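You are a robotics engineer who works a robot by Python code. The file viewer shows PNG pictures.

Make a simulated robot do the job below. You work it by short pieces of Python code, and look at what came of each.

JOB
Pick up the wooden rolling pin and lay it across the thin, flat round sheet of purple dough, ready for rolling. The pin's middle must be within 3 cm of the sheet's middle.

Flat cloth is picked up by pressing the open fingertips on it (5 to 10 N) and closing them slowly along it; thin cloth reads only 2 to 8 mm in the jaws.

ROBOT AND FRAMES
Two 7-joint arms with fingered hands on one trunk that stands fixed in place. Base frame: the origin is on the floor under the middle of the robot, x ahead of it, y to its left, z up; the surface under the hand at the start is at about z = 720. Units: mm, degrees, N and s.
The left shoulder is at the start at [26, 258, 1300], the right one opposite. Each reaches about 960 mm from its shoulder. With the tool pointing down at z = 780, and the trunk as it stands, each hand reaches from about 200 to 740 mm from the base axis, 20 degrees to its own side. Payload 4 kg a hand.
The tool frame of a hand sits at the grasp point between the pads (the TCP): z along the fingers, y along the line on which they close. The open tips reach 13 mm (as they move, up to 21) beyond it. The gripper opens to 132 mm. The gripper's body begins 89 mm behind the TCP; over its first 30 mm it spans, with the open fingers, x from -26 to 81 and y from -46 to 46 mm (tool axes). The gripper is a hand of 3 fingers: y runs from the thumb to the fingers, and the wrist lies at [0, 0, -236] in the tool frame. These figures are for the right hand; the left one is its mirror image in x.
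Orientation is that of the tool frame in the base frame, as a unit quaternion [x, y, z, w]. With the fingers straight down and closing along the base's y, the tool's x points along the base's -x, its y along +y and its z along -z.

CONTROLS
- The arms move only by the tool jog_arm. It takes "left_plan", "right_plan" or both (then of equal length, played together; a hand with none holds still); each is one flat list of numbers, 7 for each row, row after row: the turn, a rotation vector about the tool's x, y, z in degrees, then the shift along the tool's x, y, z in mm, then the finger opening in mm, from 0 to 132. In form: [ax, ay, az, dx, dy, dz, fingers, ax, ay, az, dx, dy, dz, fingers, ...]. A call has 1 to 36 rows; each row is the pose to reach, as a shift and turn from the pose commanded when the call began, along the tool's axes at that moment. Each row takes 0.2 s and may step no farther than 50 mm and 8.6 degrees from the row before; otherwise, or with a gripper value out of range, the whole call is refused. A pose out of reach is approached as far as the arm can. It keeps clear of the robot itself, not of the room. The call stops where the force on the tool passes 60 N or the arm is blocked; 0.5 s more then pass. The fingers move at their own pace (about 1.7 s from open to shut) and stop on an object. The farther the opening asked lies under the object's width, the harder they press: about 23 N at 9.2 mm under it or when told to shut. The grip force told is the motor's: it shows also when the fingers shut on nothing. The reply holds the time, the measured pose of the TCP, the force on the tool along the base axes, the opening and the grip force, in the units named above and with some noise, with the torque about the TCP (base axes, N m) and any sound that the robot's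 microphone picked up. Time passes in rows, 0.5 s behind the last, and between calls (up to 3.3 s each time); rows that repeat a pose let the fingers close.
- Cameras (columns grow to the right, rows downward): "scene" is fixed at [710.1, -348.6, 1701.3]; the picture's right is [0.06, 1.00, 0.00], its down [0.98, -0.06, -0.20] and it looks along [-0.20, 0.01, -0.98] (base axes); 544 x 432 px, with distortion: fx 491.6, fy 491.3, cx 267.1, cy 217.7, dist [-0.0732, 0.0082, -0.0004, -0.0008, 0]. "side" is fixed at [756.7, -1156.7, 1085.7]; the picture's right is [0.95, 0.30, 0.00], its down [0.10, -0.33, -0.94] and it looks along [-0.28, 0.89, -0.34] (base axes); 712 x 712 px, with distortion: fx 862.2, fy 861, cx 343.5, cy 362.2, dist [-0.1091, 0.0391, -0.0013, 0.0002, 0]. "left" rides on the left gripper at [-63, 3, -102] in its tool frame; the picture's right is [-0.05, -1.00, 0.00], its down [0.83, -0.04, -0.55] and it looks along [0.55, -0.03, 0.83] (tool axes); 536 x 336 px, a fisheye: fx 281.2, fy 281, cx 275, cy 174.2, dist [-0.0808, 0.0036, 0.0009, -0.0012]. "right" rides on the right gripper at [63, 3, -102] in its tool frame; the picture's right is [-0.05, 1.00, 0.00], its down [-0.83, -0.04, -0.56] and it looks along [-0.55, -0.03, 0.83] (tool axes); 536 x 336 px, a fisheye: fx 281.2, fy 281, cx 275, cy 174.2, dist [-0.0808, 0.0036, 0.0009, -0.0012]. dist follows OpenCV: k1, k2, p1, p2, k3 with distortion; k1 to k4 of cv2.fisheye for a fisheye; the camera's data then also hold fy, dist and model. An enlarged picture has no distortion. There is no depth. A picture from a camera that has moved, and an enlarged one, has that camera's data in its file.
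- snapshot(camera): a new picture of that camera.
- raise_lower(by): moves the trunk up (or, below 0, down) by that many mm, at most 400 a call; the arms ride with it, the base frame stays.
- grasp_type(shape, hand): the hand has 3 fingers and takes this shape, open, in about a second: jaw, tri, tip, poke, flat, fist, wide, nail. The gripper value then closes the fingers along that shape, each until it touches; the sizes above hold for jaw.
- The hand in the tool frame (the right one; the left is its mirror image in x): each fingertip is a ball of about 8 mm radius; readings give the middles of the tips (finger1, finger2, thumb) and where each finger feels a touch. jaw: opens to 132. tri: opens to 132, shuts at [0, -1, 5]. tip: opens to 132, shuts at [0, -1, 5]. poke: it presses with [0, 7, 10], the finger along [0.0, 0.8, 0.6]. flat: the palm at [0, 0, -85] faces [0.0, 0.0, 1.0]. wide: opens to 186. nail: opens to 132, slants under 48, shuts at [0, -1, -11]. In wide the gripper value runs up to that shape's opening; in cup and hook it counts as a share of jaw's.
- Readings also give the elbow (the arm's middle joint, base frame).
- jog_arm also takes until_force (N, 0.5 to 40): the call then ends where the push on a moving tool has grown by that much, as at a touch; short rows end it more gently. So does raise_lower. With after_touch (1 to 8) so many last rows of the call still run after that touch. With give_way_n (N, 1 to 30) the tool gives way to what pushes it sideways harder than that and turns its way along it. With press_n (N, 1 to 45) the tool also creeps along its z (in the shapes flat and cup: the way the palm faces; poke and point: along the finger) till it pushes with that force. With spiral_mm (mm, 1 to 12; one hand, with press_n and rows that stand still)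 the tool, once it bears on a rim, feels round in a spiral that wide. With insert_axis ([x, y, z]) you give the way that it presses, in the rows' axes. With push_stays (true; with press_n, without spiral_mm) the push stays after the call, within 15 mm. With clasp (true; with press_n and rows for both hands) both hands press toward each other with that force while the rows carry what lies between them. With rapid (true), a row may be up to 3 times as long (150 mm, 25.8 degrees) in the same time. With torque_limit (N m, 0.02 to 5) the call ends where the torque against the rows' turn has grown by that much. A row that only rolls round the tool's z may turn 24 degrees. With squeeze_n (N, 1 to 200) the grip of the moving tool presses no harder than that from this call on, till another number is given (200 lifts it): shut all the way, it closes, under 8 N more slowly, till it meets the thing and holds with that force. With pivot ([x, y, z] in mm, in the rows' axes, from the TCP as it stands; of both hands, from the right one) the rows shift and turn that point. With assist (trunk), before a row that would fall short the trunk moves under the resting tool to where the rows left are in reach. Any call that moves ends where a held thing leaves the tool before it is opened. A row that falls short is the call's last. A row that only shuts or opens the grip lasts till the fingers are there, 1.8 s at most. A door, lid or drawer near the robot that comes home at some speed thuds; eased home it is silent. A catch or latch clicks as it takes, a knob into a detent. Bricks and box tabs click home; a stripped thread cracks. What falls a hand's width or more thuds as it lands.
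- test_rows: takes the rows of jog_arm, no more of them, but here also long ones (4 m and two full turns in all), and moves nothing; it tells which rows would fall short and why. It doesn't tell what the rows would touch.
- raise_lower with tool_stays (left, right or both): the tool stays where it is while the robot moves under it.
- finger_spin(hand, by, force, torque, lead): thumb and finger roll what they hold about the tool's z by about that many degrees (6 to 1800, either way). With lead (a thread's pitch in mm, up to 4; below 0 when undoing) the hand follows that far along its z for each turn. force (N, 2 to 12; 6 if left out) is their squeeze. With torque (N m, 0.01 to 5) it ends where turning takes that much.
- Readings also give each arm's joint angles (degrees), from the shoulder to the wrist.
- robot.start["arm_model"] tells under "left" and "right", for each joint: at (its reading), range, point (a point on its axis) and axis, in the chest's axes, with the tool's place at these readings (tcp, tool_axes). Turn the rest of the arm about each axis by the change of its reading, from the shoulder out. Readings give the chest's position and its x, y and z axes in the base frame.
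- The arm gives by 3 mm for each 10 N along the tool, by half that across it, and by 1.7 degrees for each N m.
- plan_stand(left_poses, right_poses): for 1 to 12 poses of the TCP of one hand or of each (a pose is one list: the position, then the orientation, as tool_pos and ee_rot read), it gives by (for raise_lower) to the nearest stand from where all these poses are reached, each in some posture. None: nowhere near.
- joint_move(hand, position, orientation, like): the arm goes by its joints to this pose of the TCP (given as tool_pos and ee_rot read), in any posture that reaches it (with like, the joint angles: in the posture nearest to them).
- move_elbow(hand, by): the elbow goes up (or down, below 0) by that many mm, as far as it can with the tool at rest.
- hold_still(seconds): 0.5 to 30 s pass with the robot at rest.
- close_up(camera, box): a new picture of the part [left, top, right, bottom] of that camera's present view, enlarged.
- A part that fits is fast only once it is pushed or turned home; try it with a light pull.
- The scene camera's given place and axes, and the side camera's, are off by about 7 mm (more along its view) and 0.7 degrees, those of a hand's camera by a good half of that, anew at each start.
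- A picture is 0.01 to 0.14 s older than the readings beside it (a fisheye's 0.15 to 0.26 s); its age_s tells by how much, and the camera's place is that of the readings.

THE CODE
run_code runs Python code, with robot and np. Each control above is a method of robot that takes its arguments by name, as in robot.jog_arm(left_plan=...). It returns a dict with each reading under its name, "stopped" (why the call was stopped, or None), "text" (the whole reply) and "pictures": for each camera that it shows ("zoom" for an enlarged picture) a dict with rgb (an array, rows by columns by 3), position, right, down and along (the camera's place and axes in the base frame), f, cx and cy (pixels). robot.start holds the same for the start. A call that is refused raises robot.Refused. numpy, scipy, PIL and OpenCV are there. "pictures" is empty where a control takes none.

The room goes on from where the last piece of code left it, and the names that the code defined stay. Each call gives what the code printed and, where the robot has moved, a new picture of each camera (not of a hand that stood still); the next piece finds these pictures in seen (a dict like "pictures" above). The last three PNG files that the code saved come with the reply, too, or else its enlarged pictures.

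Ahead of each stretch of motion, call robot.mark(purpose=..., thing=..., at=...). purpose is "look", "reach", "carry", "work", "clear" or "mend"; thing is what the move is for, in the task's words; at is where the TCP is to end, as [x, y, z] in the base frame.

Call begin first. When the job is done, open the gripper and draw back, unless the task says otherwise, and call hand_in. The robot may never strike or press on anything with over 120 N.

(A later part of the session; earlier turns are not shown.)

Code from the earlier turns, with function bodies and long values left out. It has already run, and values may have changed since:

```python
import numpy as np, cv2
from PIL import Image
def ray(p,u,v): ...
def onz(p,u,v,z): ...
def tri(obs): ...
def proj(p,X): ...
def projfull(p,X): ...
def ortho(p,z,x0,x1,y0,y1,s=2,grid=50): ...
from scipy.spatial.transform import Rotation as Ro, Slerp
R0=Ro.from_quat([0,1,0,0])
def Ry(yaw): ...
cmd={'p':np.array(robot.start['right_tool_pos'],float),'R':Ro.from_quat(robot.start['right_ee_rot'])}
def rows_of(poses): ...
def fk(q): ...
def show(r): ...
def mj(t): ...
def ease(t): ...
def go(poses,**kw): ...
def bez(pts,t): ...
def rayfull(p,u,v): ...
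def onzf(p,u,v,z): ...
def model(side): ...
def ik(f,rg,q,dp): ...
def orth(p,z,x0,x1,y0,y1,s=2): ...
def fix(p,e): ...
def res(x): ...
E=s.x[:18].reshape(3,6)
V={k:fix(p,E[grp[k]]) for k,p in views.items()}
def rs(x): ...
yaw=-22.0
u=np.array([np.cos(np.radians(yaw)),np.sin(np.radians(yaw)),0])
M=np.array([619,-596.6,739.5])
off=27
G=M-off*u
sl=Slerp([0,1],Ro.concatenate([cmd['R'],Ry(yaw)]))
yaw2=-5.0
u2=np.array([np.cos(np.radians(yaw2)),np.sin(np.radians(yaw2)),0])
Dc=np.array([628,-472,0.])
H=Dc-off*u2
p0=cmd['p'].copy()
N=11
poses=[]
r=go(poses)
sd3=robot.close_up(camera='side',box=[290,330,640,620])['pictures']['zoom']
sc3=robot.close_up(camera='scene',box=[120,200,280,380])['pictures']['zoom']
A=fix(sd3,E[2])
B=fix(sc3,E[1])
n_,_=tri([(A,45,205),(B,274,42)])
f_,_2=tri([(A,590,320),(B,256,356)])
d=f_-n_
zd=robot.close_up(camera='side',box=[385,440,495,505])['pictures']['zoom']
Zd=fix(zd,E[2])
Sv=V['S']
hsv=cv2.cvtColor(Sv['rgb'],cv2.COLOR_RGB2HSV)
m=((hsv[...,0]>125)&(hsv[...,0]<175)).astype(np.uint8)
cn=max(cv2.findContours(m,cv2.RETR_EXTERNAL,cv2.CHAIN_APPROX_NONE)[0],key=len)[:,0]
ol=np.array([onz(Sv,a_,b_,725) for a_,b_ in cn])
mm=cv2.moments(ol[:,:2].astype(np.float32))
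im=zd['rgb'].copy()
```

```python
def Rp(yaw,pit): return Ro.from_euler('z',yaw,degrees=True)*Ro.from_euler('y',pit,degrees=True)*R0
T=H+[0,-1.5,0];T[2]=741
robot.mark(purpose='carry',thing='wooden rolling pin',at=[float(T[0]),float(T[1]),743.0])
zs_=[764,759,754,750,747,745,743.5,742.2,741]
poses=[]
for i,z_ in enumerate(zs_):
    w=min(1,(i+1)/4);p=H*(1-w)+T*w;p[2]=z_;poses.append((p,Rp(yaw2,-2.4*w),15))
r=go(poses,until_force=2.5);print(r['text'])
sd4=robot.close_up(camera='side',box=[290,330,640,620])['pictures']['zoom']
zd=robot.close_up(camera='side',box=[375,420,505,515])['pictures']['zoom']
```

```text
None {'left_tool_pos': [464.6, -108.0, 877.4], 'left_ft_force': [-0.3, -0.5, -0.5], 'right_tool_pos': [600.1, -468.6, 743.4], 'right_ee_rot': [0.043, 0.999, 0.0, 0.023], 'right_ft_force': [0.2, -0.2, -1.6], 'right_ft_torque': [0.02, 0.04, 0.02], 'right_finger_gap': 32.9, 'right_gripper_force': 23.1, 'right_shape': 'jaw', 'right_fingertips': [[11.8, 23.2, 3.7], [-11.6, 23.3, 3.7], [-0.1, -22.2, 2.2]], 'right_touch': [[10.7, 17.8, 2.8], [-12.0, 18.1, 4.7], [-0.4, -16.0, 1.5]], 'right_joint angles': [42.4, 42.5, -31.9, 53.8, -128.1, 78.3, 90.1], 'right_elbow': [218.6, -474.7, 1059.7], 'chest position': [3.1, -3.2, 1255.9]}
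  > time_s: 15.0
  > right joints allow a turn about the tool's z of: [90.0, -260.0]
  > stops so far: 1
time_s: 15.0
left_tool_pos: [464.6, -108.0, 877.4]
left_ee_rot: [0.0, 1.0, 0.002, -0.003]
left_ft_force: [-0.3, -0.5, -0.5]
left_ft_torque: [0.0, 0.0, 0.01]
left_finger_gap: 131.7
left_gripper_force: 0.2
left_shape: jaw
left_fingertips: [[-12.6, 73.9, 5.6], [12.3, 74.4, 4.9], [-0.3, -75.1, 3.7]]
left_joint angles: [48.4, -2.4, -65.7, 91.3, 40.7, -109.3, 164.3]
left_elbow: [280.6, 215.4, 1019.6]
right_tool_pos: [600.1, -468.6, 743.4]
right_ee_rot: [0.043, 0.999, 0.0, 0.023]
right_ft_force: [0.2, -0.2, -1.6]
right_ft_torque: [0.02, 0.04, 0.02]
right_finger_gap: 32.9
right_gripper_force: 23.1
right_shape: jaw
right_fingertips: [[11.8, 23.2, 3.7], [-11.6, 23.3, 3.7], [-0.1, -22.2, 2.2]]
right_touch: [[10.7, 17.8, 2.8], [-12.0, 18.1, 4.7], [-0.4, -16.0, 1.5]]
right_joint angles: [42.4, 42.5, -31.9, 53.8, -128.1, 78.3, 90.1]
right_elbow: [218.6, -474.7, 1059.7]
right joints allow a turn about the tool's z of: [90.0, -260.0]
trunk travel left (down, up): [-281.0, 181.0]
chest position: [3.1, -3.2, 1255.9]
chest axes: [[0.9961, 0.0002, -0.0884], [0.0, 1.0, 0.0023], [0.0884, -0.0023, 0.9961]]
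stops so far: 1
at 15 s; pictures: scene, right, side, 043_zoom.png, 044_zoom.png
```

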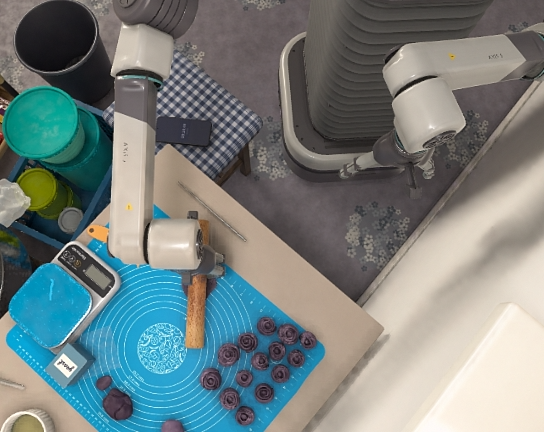

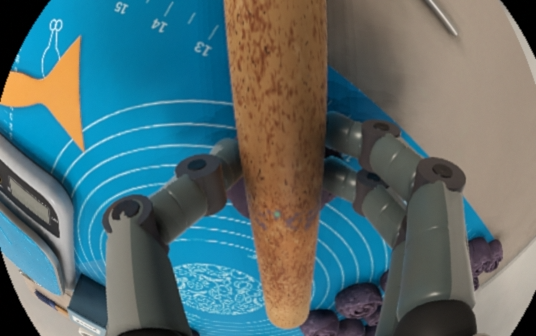

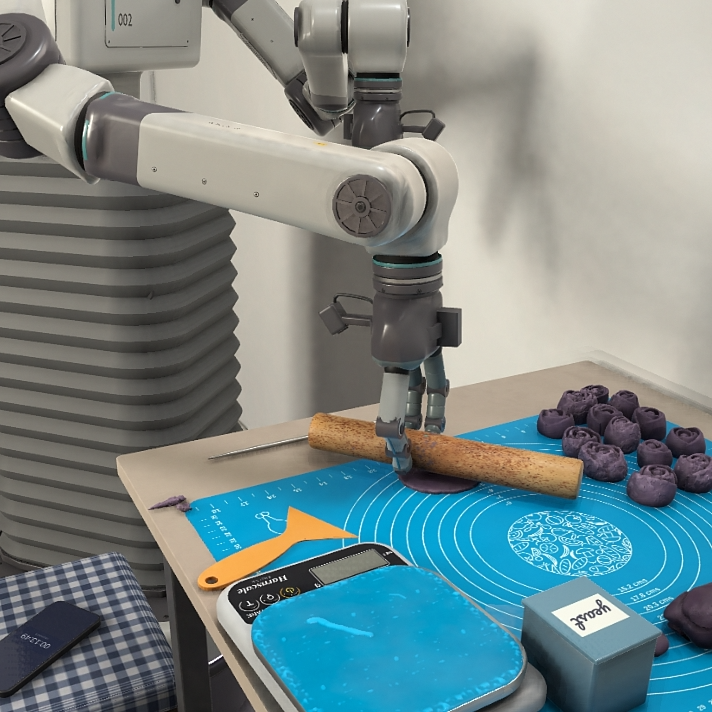

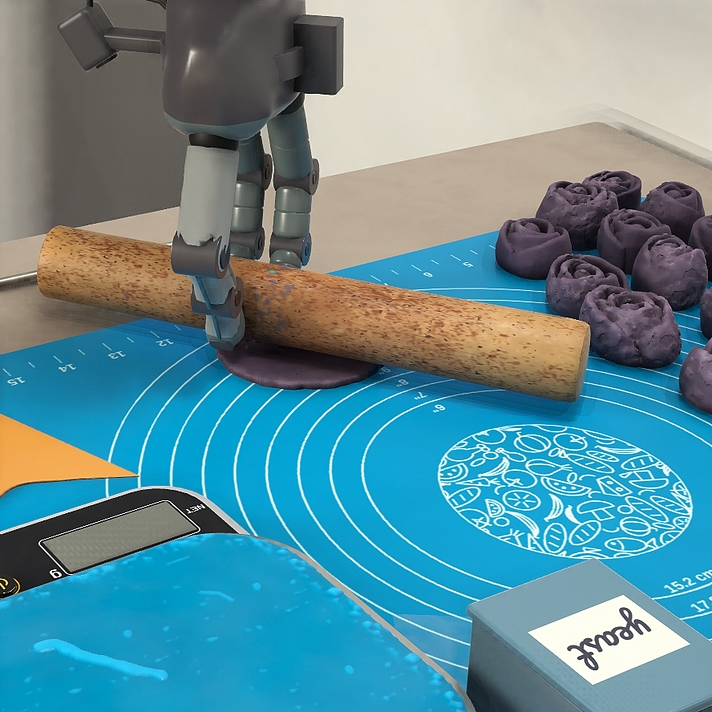

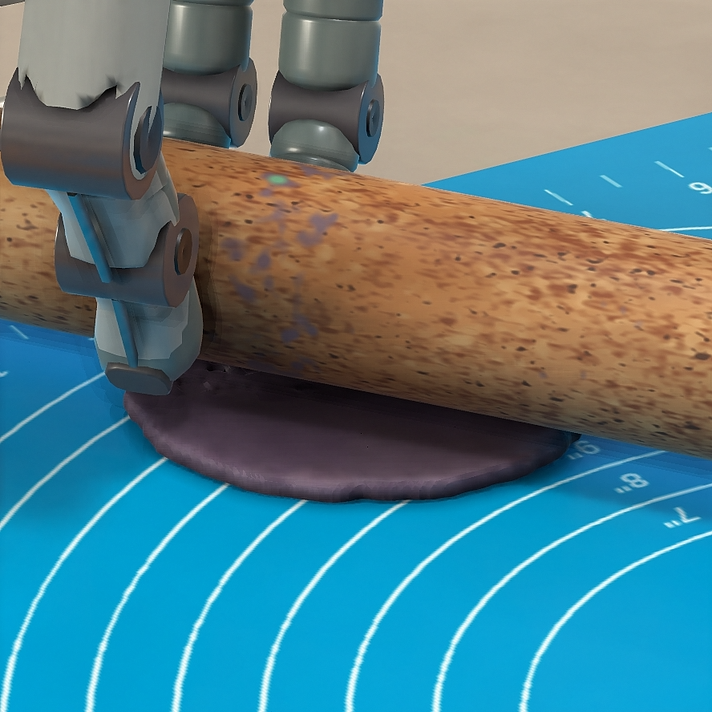

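```python
p0=cmd['p'].copy();Rc=cmd['R']
poses=[(p0-[0,0,0.9*i],Rc,15) for i in range(1,7)]
r=go(poses,until_force=2.0)
zd=robot.close_up(camera='side',box=[375,420,505,515])['pictures']['zoom']
sd4=robot.close_up(camera='side',box=[290,330,640,620])['pictures']['zoom']
```

```text
stopped in row 5 (right hand): the force on the tool changed by as much as was asked; the commanded pose now lies on the row's line, as far along as the tool got {'left_tool_pos': [464.7, -108.0, 877.3], 'left_ft_force': [0.2, -0.9, -0.3], 'right_tool_pos': [600.9, -468.2, 741.5], 'right_ee_rot': [0.043, 0.999, 0.0, 0.023], 'right_ft_force': [0.4, -0.1, -0.6], 'right_ft_torque': [-0.04, 0.04, -0.01], 'right_finger_gap': 32.9, 'right_gripper_force': 22.7, 'right_shape': 'jaw', 'right_fingertips': [[11.8, 23.2, 3.7], [-11.6, 23.3, 3.7], [-0.1, -22.2, 2.2]], 'right_touch': [[11.8, 18.1, 3.1], [-11.9, 17.7, 3.4], [0.2, -17.4, 1.5]], 'right_joint angles': [42.5, 42.3, -32.0, 53.4, -128.2, 77.9, 89.9], 'right_elbow': [218.2, -474.9, 1059.5], 'chest position': [3.0, -3.1, 1255.9]}
  > time_s: 16.4
  > right joints allow a turn about the tool's z of: [90.0, -260.0]
  > stops so far: 1
  > stopped in row 5 (right hand): the force on the tool changed by as much as was asked; the commanded pose now lies on the row's line, as far along as the tool got
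at 16 s; pictures: scene, side, 047_zoom.png, 048_zoom.png
```

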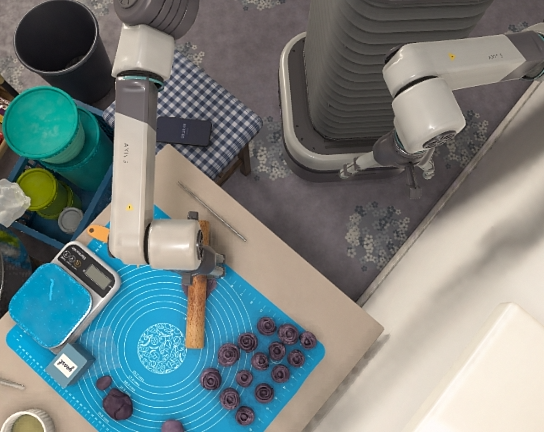

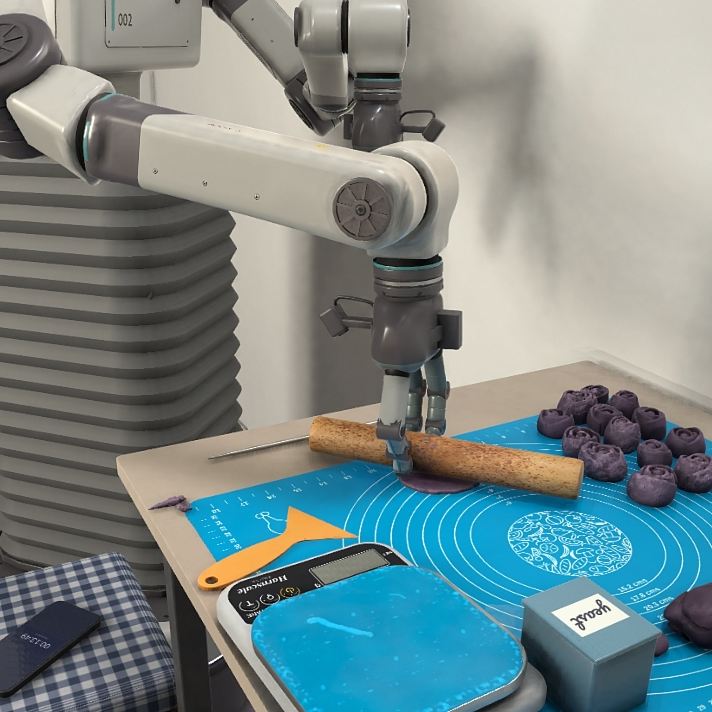

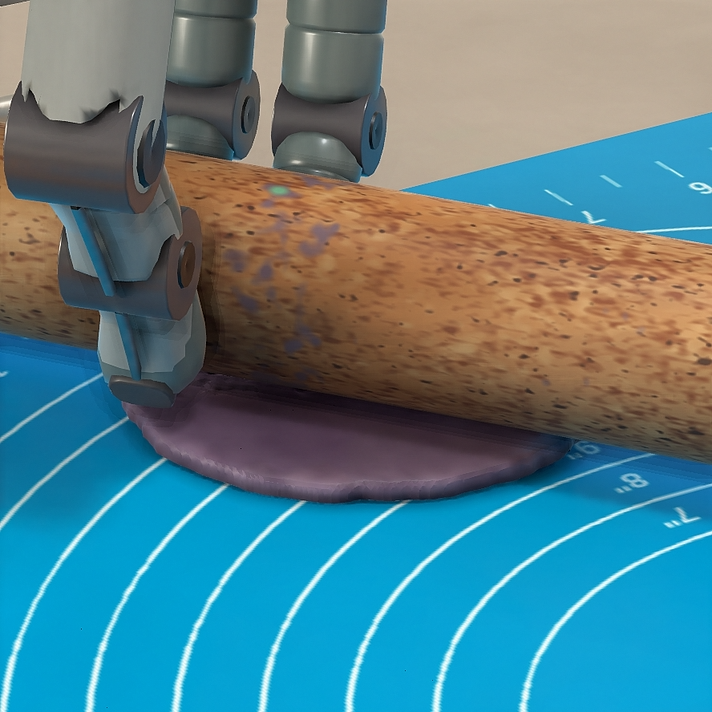

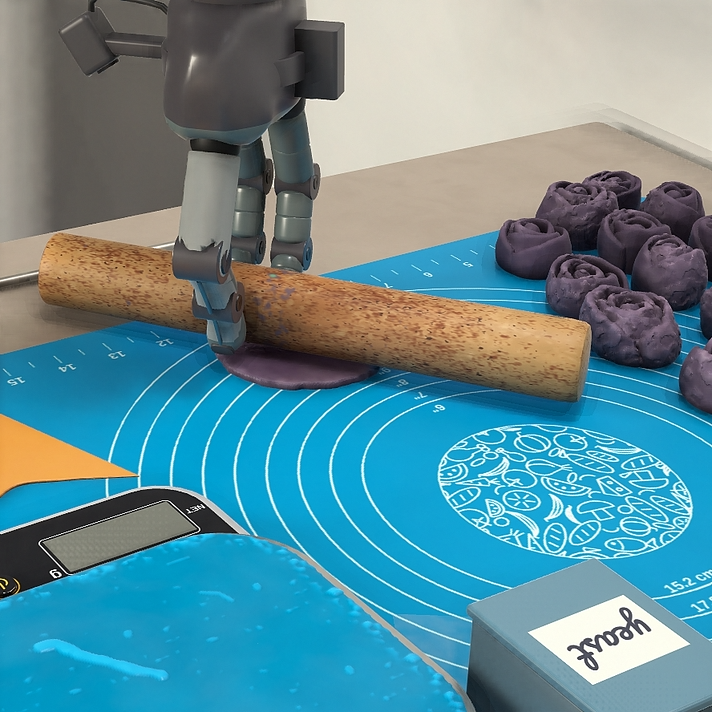

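```python
cmd['p']=np.array(r['right_tool_pos'],float)
robot.mark(purpose='clear',thing='wooden rolling pin',at=[float(x) for x in cmd['p']])
r=go([(cmd['p'],cmd['R'],g) for g in (30,36,44,58)])
sd5=robot.close_up(camera='side',box=[290,330,640,620])['pictures']['zoom']
```

```text
None {'left_tool_pos': [464.6, -108.0, 877.4], 'left_ft_force': [-1.1, 0.0, 0.2], 'right_tool_pos': [600.6, -468.0, 741.8], 'right_ee_rot': [0.043, 0.999, 0.0, 0.023], 'right_ft_force': [0.0, 0.0, -0.1], 'right_mean force': [0.06, -0.05, -0.24], 'right_ft_torque': [-0.01, 0.01, -0.01], 'right_finger_gap': 56.9, 'right_gripper_force': 0.1, 'right_shape': 'jaw', 'right_fingertips': [[12.4, 35.8, 5.7], [-12.1, 36.8, 4.9], [0.1, -37.9, 4.3]], 'right_joint angles': [42.4, 42.3, -32.0, 53.5, -128.2, 77.9, 89.9], 'right_elbow': [217.5, -475.4, 1061.7], 'chest position': [2.9, -3.0, 1255.9]}
  > time_s: 18.6
  > right joints allow a turn about the tool's z of: [90.0, -260.0]
  > stops so far: 1
at 19 s; pictures: scene, right, side, 051_zoom.png
```

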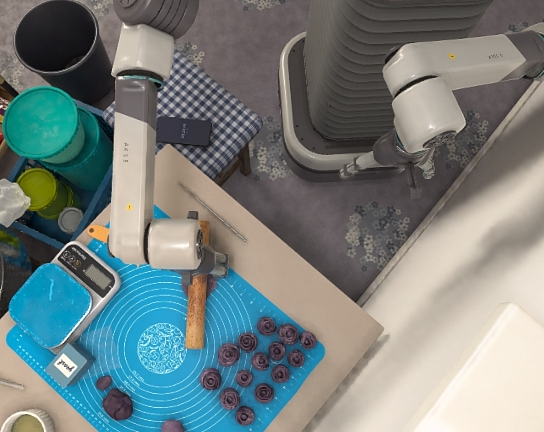

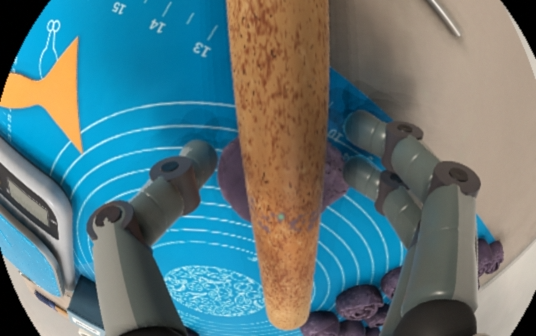

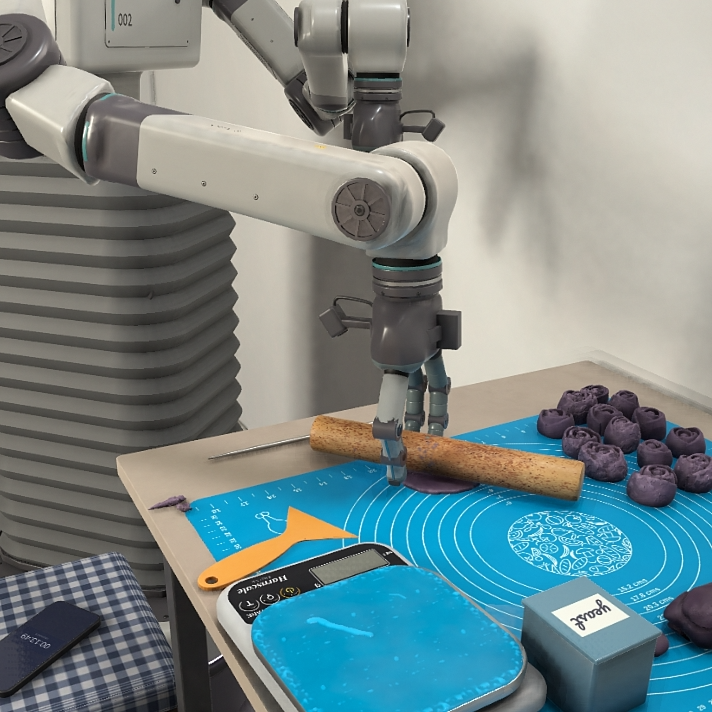

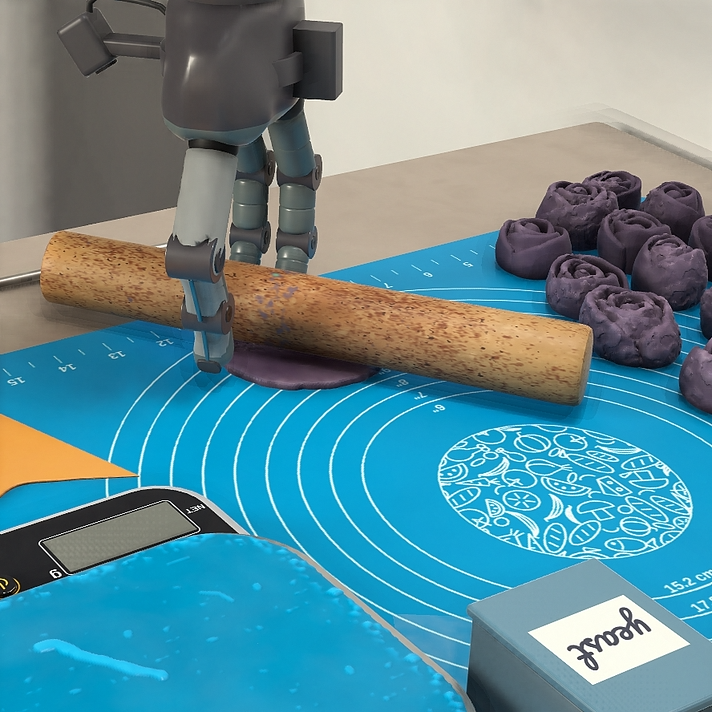

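```python
p0=cmd['p'].copy();End=np.array([490,-500,900.]);N=8
sl=Slerp([0,1],Ro.concatenate([cmd['R'],Ry(yaw2)]))
robot.mark(purpose='clear',thing='wooden rolling pin',at=[float(x) for x in End])
poses=[(bez([p0,p0+[0,0,90],p0+[-20,-5,150],End],ease(i/N)),sl(ease(i/N)),min(110,58+10*(i-1))) for i in range(1,N+1)]
r=go(poses)
sd6=robot.close_up(camera='side',box=[290,330,640,620])['pictures']['zoom']
sc6=robot.close_up(camera='scene',box=[120,200,280,380])['pictures']['zoom']
hr6=robot.close_up(camera='right',box=[130,20,430,320])['pictures']['zoom']
```

```text
None {'left_tool_pos': [464.4, -109.2, 876.2], 'left_ft_force': [-0.1, 0.2, -0.9], 'right_tool_pos': [488.0, -500.7, 898.8], 'right_ee_rot': [0.042, 0.999, 0.003, 0.002], 'right_ft_force': [-0.1, -0.2, -0.4], 'right_ft_torque': [-0.01, 0.0, 0.0], 'right_finger_gap': 108.8, 'right_gripper_force': 0.0, 'right_shape': 'jaw', 'right_fingertips': [[12.2, 62.5, 4.5], [-12.4, 62.0, 6.1], [0.4, -64.6, 3.7]], 'right_joint angles': [28.3, 69.4, -23.3, 87.6, -108.8, 90.3, 100.6], 'right_elbow': [117.3, -571.4, 1142.6], 'chest position': [2.9, -2.5, 1254.2]}
  > time_s: 20.7
  > right joints allow a turn about the tool's z of: [90.0, -270.0]
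  > stops so far: 1
at 21 s; pictures: scene, right, side, 054_zoom.png, 055_zoom.png, 056_zoom.png
```

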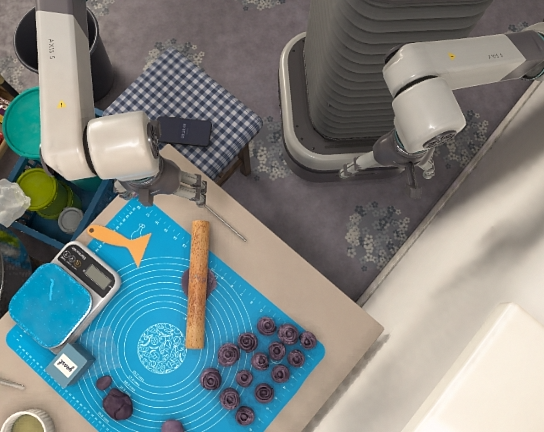

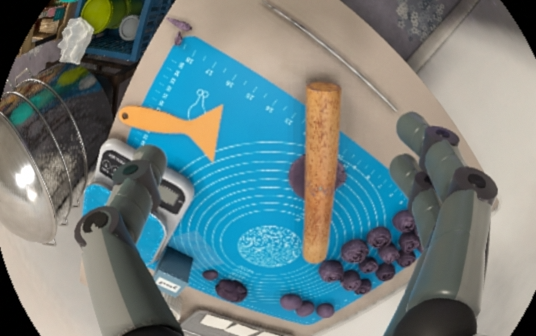

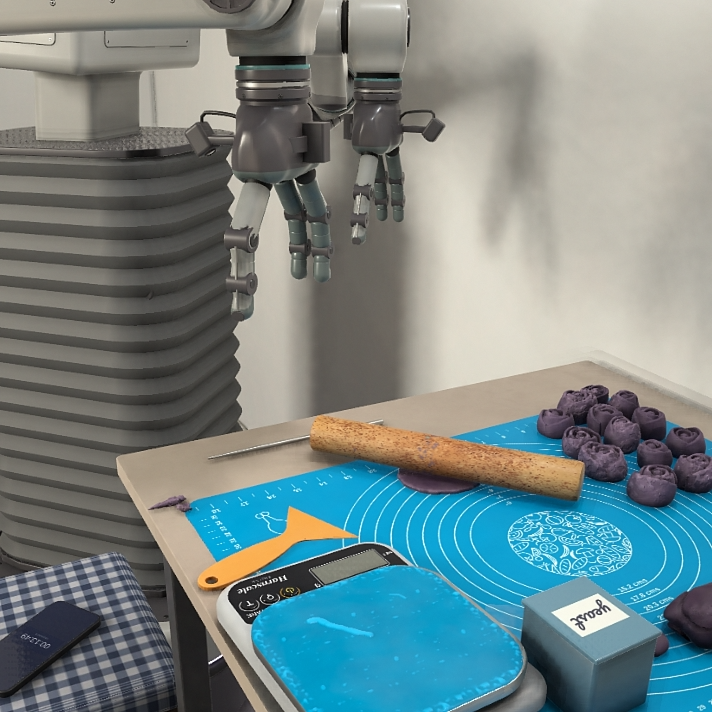

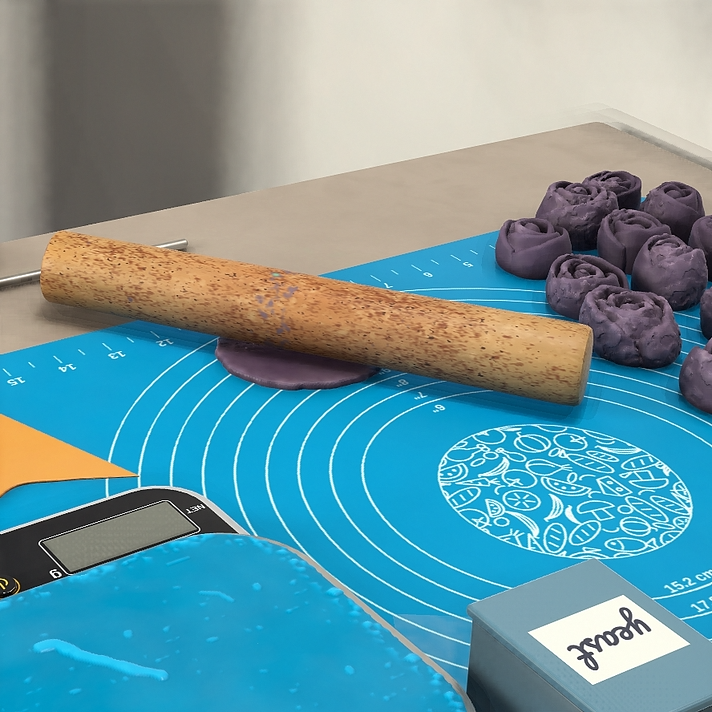

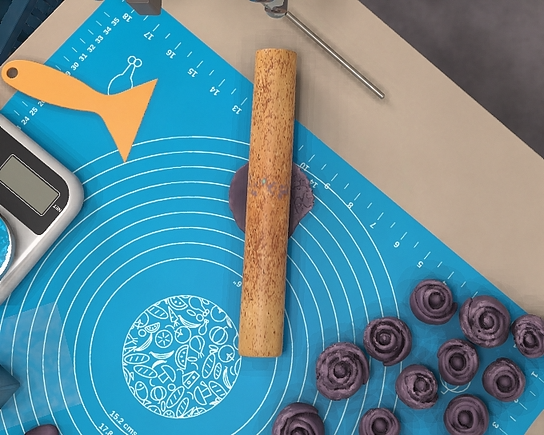

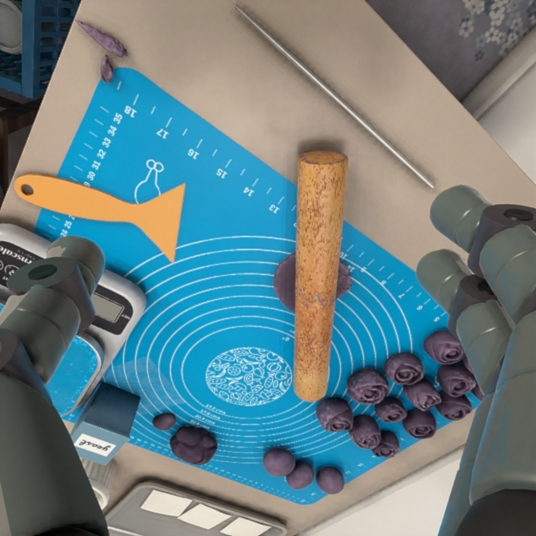

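```python
A=fix(sd6,E[2]);B=fix(sc6,E[1])
n_,_=tri([(A,47,267),(B,276,50)]);f_,_2=tri([(A,586,365),(B,261,355)])
mid=(n_+f_)/2;print(n_,f_,mid,'off sheet middle',np.linalg.norm(mid[:2]-[627.3,-474]).round(1))
a=robot.start['pictures']['side']['rgb'];b=seen['side']['rgb']
d1=np.abs(a.astype(int)-b).sum(-1).clip(0,255).astype(np.uint8)
a=robot.start['pictures']['scene']['rgb'];b=seen['scene']['rgb']
d2=np.abs(a.astype(int)-b).sum(-1).clip(0,255).astype(np.uint8)
Image.fromarray(d1).save('a.png');Image.fromarray(d2).save('b.png')
```

```text
[ 504.6 -461.9  742.5] [ 751.8 -483.2  741.4] [ 628.2  -472.55  741.95] off sheet middle 1.7
at 21 s; pictures: a.png, b.png
```

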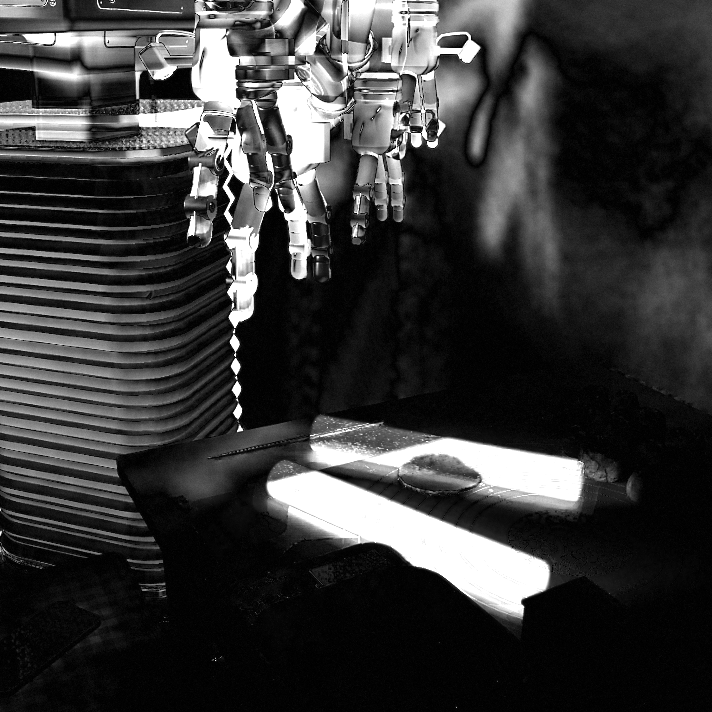

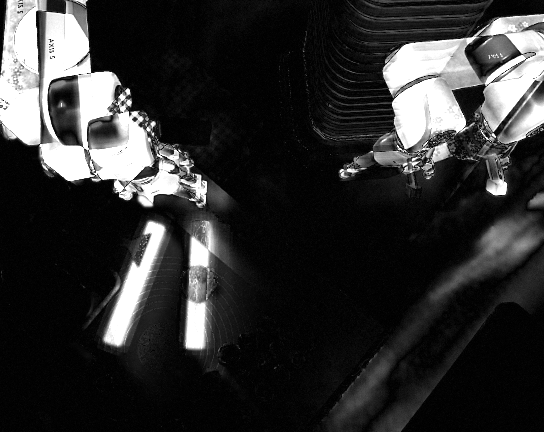

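Request:
hand_in()

```text
Handed in.
```

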